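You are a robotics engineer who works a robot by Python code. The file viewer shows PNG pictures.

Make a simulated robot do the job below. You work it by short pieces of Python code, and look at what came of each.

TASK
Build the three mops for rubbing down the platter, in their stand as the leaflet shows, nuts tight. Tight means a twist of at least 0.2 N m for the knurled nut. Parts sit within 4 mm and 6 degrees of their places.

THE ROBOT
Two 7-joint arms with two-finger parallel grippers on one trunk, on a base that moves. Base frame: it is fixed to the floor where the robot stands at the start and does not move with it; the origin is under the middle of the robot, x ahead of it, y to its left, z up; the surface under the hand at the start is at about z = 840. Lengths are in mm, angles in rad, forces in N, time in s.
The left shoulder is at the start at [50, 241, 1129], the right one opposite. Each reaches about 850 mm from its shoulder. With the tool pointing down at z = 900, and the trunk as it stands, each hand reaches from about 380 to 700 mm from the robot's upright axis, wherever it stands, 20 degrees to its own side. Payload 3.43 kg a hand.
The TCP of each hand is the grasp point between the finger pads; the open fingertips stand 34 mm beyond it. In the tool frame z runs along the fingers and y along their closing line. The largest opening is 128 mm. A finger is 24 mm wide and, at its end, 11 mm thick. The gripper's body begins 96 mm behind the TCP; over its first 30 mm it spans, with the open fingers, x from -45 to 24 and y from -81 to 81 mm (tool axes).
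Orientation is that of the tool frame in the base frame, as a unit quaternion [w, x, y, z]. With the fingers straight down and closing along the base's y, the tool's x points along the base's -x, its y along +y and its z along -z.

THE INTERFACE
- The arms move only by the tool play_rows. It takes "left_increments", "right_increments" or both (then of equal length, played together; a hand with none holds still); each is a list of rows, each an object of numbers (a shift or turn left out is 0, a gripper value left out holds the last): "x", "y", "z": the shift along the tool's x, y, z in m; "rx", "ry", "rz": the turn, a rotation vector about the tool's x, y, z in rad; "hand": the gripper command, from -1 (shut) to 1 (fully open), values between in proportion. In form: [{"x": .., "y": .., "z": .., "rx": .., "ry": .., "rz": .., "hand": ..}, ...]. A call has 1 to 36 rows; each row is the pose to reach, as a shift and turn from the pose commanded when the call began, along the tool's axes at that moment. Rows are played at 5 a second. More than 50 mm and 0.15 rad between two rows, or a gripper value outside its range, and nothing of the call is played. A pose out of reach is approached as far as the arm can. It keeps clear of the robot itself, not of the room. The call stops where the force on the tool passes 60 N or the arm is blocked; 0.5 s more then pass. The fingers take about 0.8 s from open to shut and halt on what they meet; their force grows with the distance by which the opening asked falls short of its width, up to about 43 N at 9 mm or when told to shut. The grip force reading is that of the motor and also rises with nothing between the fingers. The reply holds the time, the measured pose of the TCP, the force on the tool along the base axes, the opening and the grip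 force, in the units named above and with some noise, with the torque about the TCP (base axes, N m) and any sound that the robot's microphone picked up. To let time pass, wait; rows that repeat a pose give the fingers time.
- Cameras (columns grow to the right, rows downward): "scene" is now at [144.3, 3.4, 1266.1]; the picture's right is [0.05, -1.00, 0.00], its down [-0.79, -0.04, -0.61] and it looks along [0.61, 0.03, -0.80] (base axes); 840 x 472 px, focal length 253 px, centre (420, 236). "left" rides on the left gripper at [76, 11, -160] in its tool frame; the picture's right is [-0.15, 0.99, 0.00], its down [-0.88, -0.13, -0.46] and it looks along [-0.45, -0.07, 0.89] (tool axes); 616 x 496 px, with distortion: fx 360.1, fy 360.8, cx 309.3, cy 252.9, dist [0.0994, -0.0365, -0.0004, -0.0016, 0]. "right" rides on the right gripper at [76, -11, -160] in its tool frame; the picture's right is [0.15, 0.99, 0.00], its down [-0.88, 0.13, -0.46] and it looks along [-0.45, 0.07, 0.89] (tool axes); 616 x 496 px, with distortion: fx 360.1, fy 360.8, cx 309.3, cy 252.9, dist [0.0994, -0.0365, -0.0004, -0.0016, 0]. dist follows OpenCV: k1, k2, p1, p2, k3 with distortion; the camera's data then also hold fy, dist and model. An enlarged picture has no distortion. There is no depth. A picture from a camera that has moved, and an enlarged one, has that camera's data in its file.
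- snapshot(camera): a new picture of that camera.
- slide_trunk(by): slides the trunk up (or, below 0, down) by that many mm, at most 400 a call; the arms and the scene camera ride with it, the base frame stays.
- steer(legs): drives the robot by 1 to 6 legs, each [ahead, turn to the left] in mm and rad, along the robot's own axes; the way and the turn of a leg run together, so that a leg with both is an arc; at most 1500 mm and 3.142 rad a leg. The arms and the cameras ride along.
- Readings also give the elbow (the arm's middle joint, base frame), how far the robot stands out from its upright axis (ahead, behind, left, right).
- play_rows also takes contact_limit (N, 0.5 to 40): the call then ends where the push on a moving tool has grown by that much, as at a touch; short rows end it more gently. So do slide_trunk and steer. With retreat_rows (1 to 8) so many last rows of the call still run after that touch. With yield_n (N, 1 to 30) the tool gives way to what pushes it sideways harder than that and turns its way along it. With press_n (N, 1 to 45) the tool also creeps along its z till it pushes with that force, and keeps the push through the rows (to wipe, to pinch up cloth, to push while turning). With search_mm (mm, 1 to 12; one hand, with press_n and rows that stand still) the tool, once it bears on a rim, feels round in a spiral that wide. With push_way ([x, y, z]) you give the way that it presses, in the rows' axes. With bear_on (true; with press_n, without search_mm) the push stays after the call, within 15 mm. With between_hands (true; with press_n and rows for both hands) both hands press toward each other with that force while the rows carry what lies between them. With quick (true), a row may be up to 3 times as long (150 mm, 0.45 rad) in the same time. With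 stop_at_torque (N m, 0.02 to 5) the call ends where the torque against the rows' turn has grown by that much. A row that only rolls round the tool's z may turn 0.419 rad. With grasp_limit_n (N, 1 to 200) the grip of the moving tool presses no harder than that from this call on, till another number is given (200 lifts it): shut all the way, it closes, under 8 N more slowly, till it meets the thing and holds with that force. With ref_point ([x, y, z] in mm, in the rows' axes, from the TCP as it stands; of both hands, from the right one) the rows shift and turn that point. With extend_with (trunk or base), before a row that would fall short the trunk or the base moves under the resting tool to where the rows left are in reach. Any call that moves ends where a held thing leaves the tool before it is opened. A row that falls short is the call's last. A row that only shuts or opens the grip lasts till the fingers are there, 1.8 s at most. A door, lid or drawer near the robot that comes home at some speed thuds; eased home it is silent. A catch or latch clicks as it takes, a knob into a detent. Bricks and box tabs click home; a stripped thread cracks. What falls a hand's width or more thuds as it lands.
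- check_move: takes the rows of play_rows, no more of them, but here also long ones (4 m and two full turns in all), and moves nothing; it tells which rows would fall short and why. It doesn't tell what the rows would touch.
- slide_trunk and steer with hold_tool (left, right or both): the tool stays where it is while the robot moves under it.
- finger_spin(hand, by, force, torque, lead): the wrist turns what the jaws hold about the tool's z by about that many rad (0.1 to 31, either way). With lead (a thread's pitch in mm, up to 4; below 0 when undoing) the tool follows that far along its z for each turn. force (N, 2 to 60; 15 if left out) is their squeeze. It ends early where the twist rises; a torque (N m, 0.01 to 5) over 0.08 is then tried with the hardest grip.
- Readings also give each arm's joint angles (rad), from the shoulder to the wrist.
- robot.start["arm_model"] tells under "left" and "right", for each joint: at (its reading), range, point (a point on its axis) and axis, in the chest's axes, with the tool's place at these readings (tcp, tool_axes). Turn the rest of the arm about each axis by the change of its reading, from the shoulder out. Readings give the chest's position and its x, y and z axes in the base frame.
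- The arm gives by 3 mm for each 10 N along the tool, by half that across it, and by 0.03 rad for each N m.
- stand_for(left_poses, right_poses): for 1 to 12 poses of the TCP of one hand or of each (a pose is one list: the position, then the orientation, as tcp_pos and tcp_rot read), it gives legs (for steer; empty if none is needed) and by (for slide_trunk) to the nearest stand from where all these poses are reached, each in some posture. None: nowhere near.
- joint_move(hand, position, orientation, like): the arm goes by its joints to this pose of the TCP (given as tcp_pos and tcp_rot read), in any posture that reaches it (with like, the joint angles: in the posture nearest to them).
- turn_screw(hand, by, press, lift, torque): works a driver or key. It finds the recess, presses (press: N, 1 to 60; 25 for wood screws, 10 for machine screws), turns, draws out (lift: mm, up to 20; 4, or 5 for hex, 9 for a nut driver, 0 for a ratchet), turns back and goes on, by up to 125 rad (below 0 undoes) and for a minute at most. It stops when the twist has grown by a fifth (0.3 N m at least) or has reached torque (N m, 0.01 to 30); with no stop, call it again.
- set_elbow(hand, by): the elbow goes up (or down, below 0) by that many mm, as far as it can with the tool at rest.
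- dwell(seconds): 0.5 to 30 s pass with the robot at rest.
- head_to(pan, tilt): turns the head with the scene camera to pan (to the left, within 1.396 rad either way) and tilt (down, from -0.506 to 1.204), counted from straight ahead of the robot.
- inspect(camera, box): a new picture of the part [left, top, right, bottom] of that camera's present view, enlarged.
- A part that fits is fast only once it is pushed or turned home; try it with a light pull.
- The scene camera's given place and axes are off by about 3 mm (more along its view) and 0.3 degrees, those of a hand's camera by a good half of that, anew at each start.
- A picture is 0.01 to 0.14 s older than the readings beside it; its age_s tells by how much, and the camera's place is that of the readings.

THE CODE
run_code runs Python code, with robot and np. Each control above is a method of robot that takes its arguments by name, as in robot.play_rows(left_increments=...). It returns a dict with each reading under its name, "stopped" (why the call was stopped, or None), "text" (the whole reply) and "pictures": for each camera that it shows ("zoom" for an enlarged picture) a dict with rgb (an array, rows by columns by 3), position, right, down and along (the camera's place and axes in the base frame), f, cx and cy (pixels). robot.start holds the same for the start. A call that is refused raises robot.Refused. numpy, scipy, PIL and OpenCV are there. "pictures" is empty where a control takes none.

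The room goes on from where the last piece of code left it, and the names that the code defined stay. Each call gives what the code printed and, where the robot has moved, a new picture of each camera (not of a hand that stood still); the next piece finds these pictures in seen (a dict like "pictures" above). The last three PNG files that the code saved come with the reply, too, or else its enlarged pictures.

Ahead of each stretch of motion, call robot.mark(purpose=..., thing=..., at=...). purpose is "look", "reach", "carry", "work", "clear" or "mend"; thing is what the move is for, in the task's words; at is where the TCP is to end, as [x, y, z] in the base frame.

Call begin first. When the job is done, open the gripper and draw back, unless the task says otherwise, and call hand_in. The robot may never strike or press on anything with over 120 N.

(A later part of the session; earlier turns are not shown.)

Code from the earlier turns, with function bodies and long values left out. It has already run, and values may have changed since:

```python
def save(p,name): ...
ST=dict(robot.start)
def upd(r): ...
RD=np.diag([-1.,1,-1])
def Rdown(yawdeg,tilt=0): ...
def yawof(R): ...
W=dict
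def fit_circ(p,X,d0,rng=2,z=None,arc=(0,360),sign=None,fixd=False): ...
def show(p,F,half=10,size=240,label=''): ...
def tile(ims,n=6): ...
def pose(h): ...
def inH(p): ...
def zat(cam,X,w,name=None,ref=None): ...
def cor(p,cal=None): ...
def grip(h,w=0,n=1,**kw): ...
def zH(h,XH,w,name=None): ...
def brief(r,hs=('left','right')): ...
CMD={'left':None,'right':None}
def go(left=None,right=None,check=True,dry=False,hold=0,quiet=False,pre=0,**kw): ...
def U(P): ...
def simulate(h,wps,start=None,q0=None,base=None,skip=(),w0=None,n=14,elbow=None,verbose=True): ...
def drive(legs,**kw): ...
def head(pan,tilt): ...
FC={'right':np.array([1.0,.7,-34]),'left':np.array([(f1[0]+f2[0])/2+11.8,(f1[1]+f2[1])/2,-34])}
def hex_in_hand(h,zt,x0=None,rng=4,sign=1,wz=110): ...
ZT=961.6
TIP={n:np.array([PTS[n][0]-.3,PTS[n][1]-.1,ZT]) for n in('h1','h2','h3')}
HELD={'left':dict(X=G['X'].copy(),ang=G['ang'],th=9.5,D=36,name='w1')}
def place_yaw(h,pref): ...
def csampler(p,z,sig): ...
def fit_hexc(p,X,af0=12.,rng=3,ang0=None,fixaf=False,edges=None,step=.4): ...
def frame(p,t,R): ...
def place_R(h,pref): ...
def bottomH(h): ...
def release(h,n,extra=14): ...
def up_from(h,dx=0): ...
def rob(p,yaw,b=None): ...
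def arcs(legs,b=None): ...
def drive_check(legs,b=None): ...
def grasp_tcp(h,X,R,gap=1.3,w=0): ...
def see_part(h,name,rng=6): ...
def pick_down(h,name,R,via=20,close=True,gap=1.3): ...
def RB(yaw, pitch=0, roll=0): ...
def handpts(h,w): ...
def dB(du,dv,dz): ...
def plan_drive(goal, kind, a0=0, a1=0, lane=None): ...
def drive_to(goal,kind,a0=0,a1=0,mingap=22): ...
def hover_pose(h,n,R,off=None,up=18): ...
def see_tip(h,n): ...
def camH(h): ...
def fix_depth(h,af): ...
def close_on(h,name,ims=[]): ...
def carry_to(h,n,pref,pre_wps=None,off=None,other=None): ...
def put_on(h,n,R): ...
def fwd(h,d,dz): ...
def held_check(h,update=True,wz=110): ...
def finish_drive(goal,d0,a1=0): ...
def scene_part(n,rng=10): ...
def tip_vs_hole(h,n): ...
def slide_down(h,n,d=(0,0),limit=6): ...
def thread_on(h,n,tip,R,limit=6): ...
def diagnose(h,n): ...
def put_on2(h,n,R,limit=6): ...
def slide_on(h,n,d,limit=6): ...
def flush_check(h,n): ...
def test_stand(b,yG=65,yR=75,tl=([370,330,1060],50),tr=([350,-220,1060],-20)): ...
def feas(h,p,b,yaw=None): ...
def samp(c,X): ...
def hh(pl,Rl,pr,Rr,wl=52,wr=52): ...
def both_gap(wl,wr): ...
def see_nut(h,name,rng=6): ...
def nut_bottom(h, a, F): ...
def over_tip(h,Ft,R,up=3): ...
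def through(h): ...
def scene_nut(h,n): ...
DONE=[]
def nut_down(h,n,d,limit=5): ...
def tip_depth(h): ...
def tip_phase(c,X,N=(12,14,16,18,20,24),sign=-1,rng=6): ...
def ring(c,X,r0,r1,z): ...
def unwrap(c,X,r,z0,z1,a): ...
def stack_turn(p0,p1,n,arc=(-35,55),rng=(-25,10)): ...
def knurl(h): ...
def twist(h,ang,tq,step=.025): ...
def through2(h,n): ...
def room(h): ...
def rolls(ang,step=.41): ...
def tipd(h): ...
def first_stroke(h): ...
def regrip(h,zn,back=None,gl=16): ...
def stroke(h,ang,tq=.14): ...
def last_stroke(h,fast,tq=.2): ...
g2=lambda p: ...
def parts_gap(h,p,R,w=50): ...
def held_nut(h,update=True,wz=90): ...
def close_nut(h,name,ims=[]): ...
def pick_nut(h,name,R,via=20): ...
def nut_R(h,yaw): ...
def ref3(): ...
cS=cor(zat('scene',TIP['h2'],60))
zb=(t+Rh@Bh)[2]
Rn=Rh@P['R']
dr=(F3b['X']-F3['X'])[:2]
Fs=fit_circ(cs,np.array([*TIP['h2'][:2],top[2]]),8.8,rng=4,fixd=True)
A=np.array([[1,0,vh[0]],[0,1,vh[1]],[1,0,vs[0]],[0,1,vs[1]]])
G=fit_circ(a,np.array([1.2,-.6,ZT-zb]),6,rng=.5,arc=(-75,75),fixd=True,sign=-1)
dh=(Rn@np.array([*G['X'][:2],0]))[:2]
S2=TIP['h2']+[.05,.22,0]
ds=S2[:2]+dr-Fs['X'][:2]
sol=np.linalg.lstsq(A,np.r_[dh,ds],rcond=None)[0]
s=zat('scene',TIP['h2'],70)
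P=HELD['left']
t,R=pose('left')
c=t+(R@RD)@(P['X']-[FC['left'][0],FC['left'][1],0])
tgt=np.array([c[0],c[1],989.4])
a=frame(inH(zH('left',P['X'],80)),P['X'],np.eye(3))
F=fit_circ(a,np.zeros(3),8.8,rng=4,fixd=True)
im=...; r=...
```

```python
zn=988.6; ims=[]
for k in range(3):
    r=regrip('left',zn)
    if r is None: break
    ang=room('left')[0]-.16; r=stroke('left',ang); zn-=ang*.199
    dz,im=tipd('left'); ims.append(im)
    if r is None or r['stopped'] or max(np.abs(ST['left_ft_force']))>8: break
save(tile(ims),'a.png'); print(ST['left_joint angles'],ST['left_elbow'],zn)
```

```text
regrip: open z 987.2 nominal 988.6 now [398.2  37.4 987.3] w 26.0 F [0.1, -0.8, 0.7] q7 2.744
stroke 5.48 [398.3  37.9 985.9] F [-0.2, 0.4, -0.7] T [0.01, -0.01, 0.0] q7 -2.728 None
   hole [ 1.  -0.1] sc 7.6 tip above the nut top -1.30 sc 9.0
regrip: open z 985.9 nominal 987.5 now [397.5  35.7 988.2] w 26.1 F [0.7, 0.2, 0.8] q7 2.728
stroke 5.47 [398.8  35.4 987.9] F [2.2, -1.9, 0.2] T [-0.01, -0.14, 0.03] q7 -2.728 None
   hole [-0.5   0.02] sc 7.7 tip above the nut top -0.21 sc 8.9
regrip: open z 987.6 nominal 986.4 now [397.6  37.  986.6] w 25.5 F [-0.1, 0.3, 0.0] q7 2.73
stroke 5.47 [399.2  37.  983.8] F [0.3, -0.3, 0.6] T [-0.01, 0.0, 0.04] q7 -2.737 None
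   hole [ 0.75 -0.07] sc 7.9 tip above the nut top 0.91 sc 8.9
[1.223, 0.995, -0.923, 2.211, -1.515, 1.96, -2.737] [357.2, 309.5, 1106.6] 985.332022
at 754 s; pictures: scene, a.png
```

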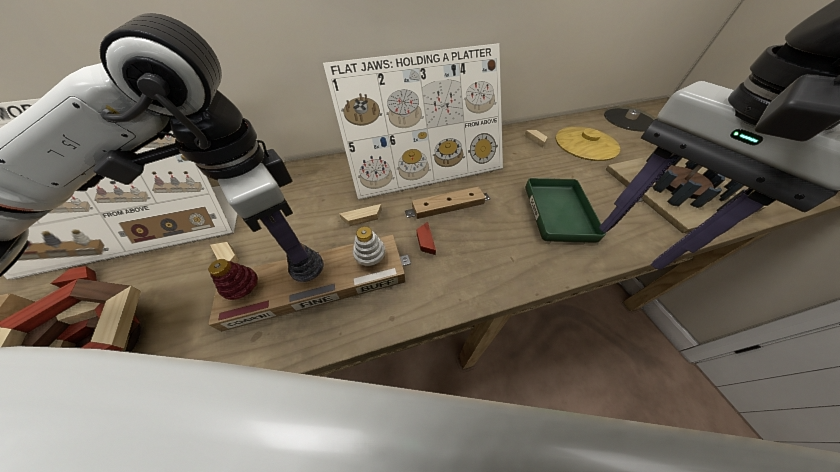

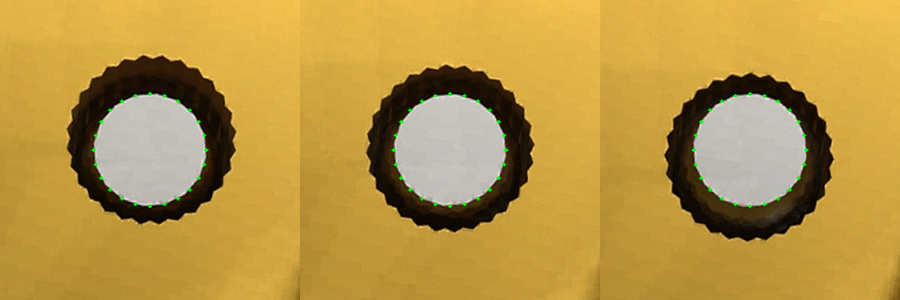

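```python
r=regrip('left',985.5,gl=200)
if r is not None:
    r=last_stroke('left',2.2,tq=.28); dz,im=tipd('left'); knurl('left')
    if r['stopped'] and 'torque' in r['stopped']:
        T0=ST['left_wrist_torque'][2]; ang=min(1.4,room('left')[0]-.08)
        r=twist('left',ang,max(.05,.41-T0),step=.04); dz,im=tipd('left'); knurl('left')
```

```text
regrip: open z 983.8 nominal 985.5 now [398.   36.4 987.5] w 25.7 F [0.9, -0.4, -0.3] q7 2.733
left [398.2  36.7 986.9] yaw 49.52 z [0.0025, -0.0023] w 25.6 gf 43.1 F [1.6, -0.6, 0.4] T [0.0, -0.01, 0.18] q [1.285, 1.012, -0.995, 2.21, -1.497, 1.925, -0.777] elb [358.1, 317.4, 1117.1]
t 766.1 base [-14.6, -82.8, -0.333] chest z 1156.6 stopped stopped in row 22 (left hand): the torque grew by the amount asked; the commanded pose is now the measured one ['stopped in row 22 (left hand): the torque grew by the amount asked; the commanded pose is now the measured one']
turned 3.51
   hole [-0.65  0.01] sc 5.3 tip above the nut top 1.50 sc 5.4
knurl n 28 phase -1.0 tip {16: (10.5, -6.2)} hand yaw 49.5
left [397.9  36.6 987. ] yaw -21.85 z [0.0042, -0.003] w 24.8 gf 42.9 F [-0.2, -2.4, -0.4] T [0.01, -0.04, 0.32] q [1.412, 1.051, -1.148, 2.213, -1.466, 1.843, -2.03] elb [356.2, 322.2, 1136.5]
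t 776.4 base [-14.6, -82.8, -0.333] chest z 1157.0 stopped stopped in row 33 (left hand): the torque grew by the amount asked; the commanded pose is now the measured one ['stopped in row 33 (left hand): the torque grew by the amount asked; the commanded pose is now the measured one']
turned -71.4
   hole [-0.21 -0.  ] sc 5.5 tip above the nut top 1.66 sc 5.5
knurl n 28 phase -3.6 tip {16: (11.7, -10.4)} hand yaw -21.8
at 776 s; pictures: scene, left, 2133_zoom.png, 2139_zoom.png, 2142_zoom.png
```

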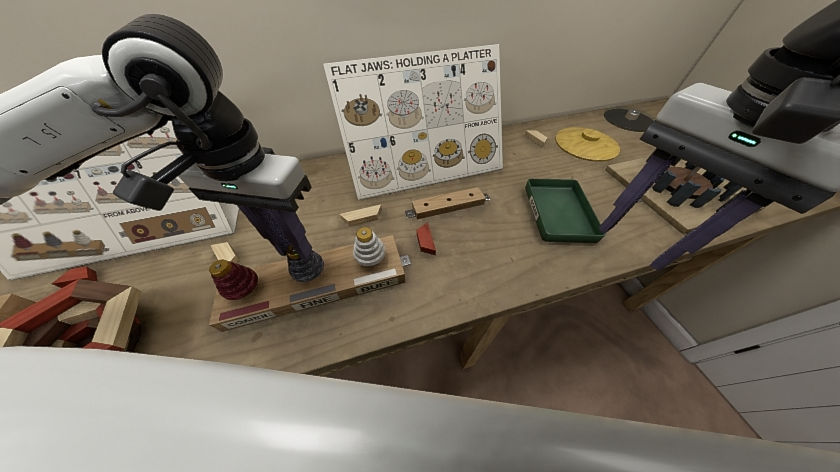

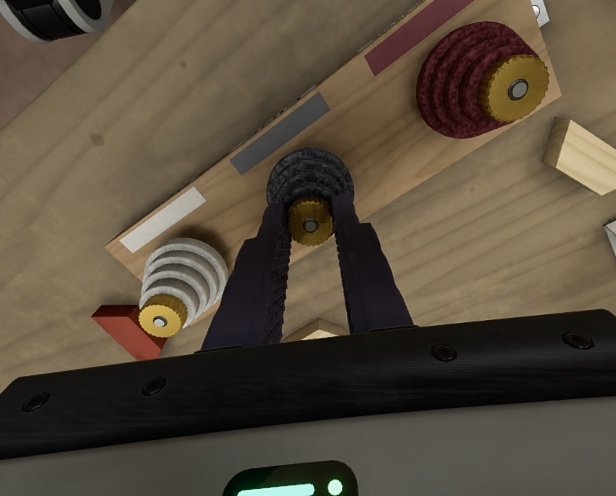

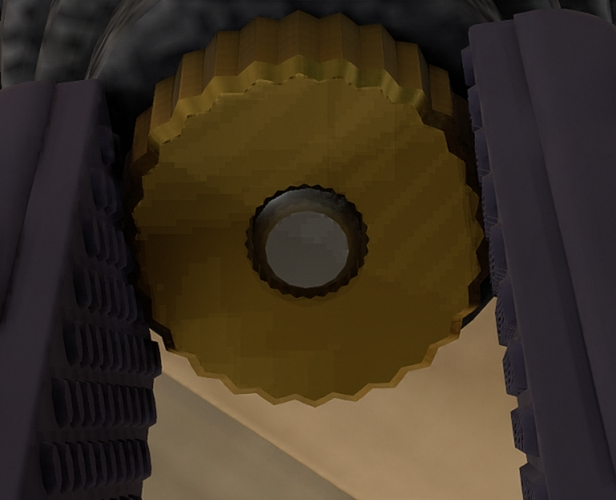

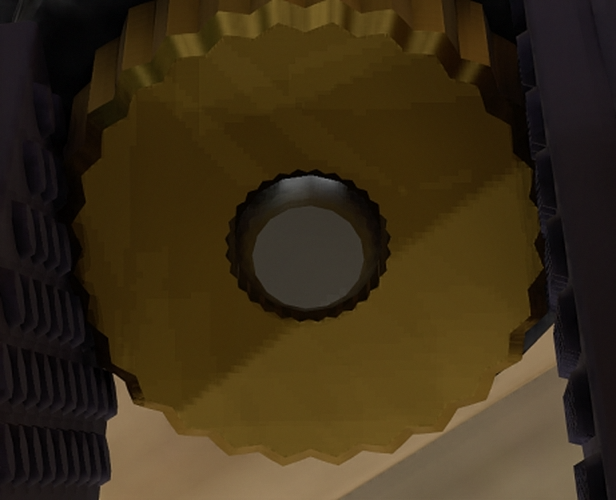

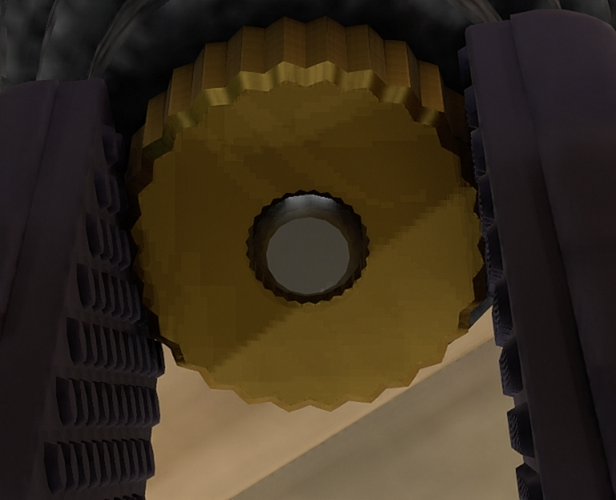

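```python
r=upd(robot.play_rows(left_increments=[dict(rz=-v) for v in (.05,.12,.19,.24,.27)])); CMD['left']=None; brief(r,['left'])
knurl('left'); dz,im=tipd('left')
if abs(ST['left_wrist_torque'][2])<.08:
    pT,RT=rob([420,380,1090],25); print(pT,yawof(RT))
    robot.mark(purpose='clear',thing='knurled nut on the FINE mandrel',at=pT.round().tolist())
    HELD.pop('left'); grip('left',48); CMD['left']=None; DONE.append('h2')
    t,R=pose('left'); wl=[W(p=[t[0],t[1],1045],v=30,b=25),W(p=pT,R=RT,w=70)]
    simulate('left',wl,n=14,skip=('h2',))
    r=go(left=wl)
```

```text
left [397.2  35.7 985.1] yaw -6.83 z [0.0029, -0.0004] w 24.8 gf 43.0 F [0.0, 0.0, -0.2] T [0.03, 0.01, -0.03] q [1.412, 1.051, -1.15, 2.211, -1.464, 1.845, -1.768] elb [356.2, 322.2, 1136.5]
t 778.2 base [-14.6, -82.8, -0.333] chest z 1157.0 stopped None []
knurl n 28 phase -1.9 tip {16: (11.9, 5.0)} hand yaw -6.8
   hole [-0.24  0.01] sc 5.7 tip above the nut top 1.62 sc 6.1
[ 506.54  139.04 1090.  ] 5.920505422143585
left ikerr 0.0 margin 0.03 q [ 1.88  1.15 -1.42  1.71 -1.37  1.98 -2.1 ] elb [ 329.  348. 1204.] {}
left [ 509.4  139.2 1090.8] yaw 5.90 z [-0.005, -0.0031] w 69.9 gf 0.0 F [0.1, 0.1, 0.3] T [0.01, 0.0, -0.01] q [1.876, 1.152, -1.428, 1.696, -1.375, 1.974, -2.11] elb [329.1, 346.0, 1204.9]
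t 781.6 base [-14.6, -82.8, -0.334] chest z 1160.3 stopped None []
  err [2.86 0.16 0.8 ] [-3.1  5.  -0.4]
at 782 s; pictures: scene, left, 2148_zoom.png, 2150_zoom.png
```

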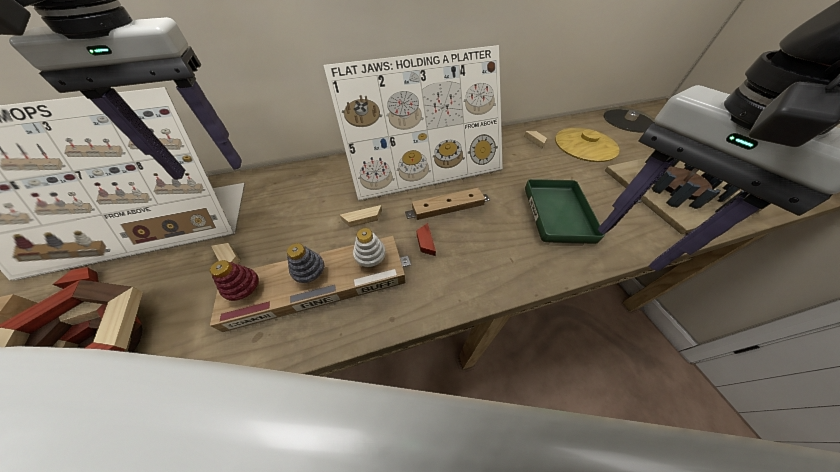

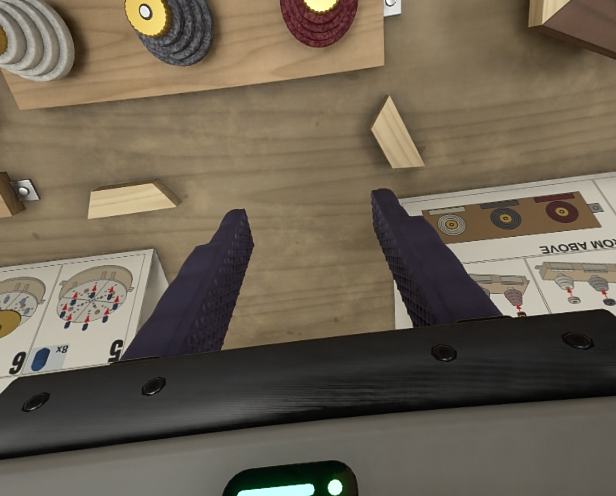

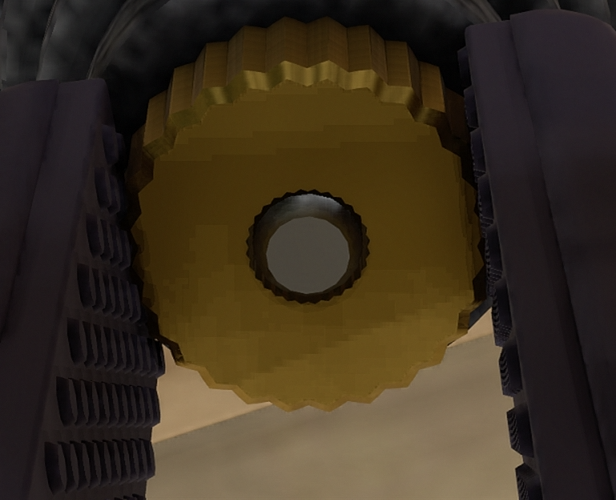

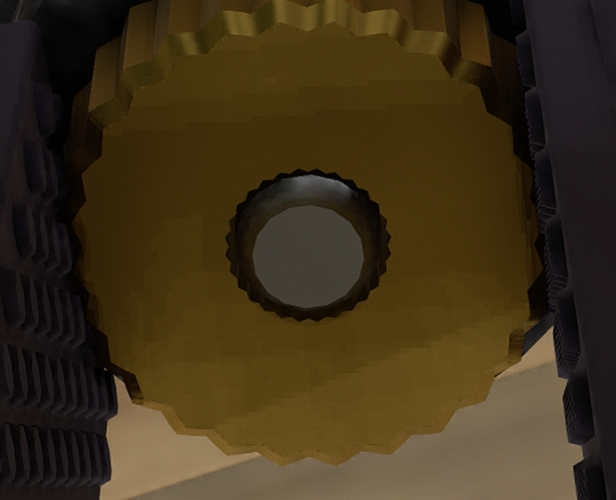

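```python
ims=[]
for n in TIP:
    X=np.array([*TIP[n][:2],959.9]); c=cor(zat('scene',X,50)); F=fit_circ(c,X,8.8,rng=3,fixd=True,sign=1,arc=(60,300)); Fo=fit_circ(c,F['X'],25.6,rng=.75,arc=(-100,100))
    v=c['position']-F['X']; v=v[:2]/v[2]
    G=fit_circ(c,F['X']+[*(-v*1.65),0],6,rng=.5,fixd=True); o=(G['X']-F['X'])[:2]
    print(n,'nut off its place',(F['X']-X)[:2],'tip above nut %.2f'%(-(o@v)/(v@v)),'sc %.1f %.1f'%(F['sc'],G['sc'])); ims.append(show(c,G,16,380))
save(tile(ims),'b.png')
z=robot.inspect(camera='scene',box=[195,205,425,335])['pictures']['zoom']; z2=robot.inspect(camera='scene',box=[0,170,230,280])['pictures']['zoom']
save(np.vstack([z['rgb'],z2['rgb']]),'a.png'); print(ST['left_gripper_width'],ST['right_gripper_width'])
```

```text
h1 nut off its place [1.42 0.77] tip above nut 0.55 sc 2.3 6.2
h2 nut off its place [0.27 0.53] tip above nut 1.73 sc 5.1 6.7
h3 nut off its place [0.54 0.21] tip above nut 1.71 sc 6.6 7.1
69.9 59.5
at 782 s; pictures: b.png, a.png
```

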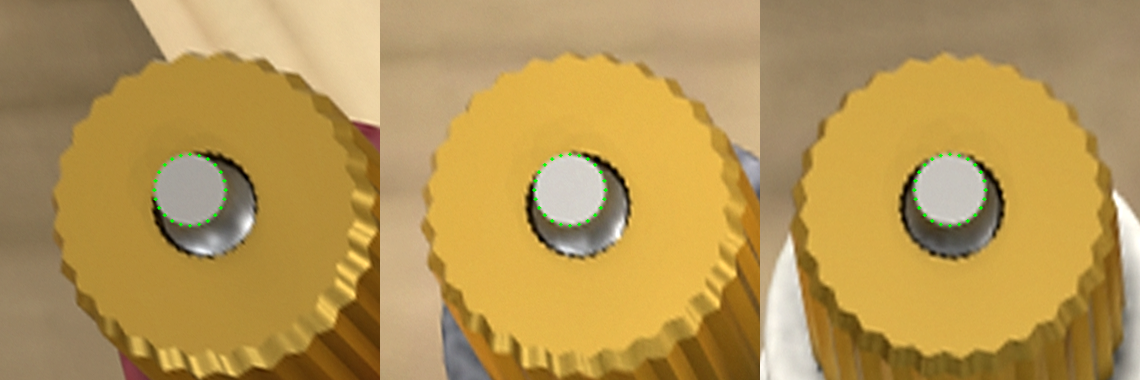

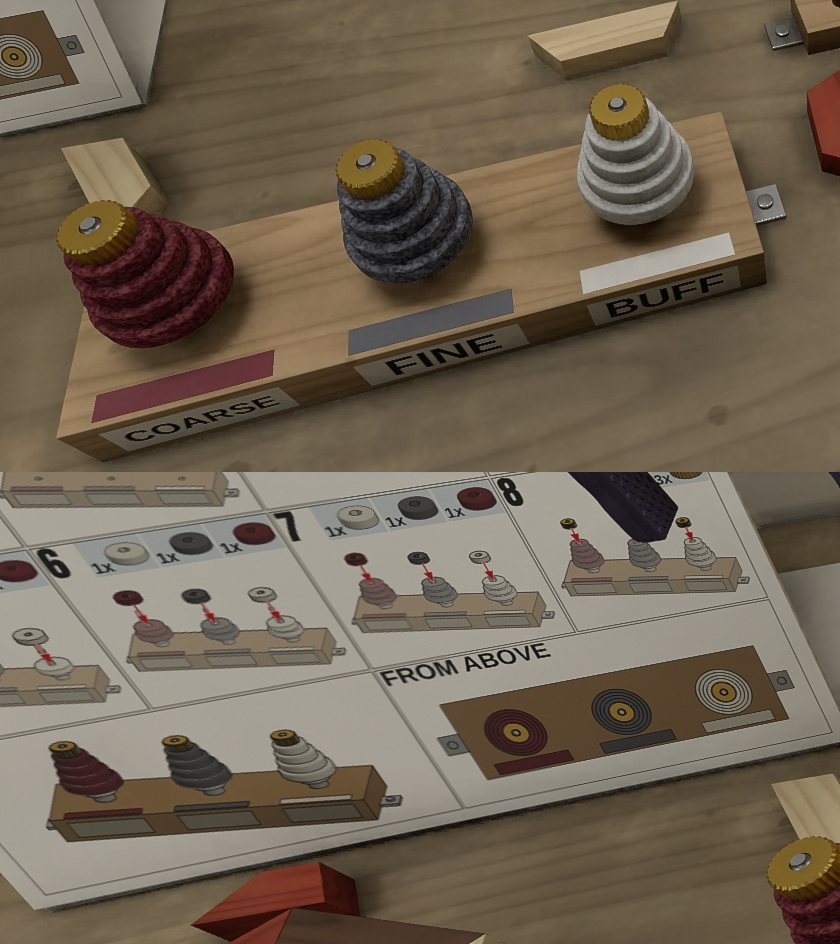

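```python
X=np.array([*TIP['h1'][:2],959.9]); c=cor(zat('scene',X,50)); v=c['position']-X; v=v[:2]/v[2]
G=fit_circ(c,X+[1.8,1.3,0],6,rng=1,fixd=True); F=fit_circ(c,G['X']+[*(v*1.6),0],8.8,rng=.5,fixd=True,sign=1,arc=(110,340)); o=(G['X']-F['X'])[:2]
print('nut off its place',(F['X']-X)[:2],'tip above nut %.2f'%(-(o@v)/(v@v)),'sc %.1f %.1f'%(F['sc'],G['sc'])); save(show(c,F,16,400),'a.png')
```

```text
nut off its place [-0.    0.04] tip above nut 1.92 sc 4.5 6.2
at 782 s; pictures: a.png
```

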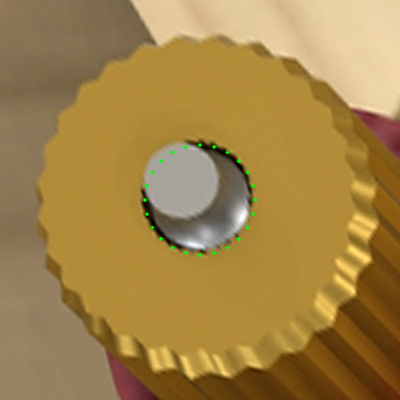

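Request:
hand_in()

```text
Handed in.
```

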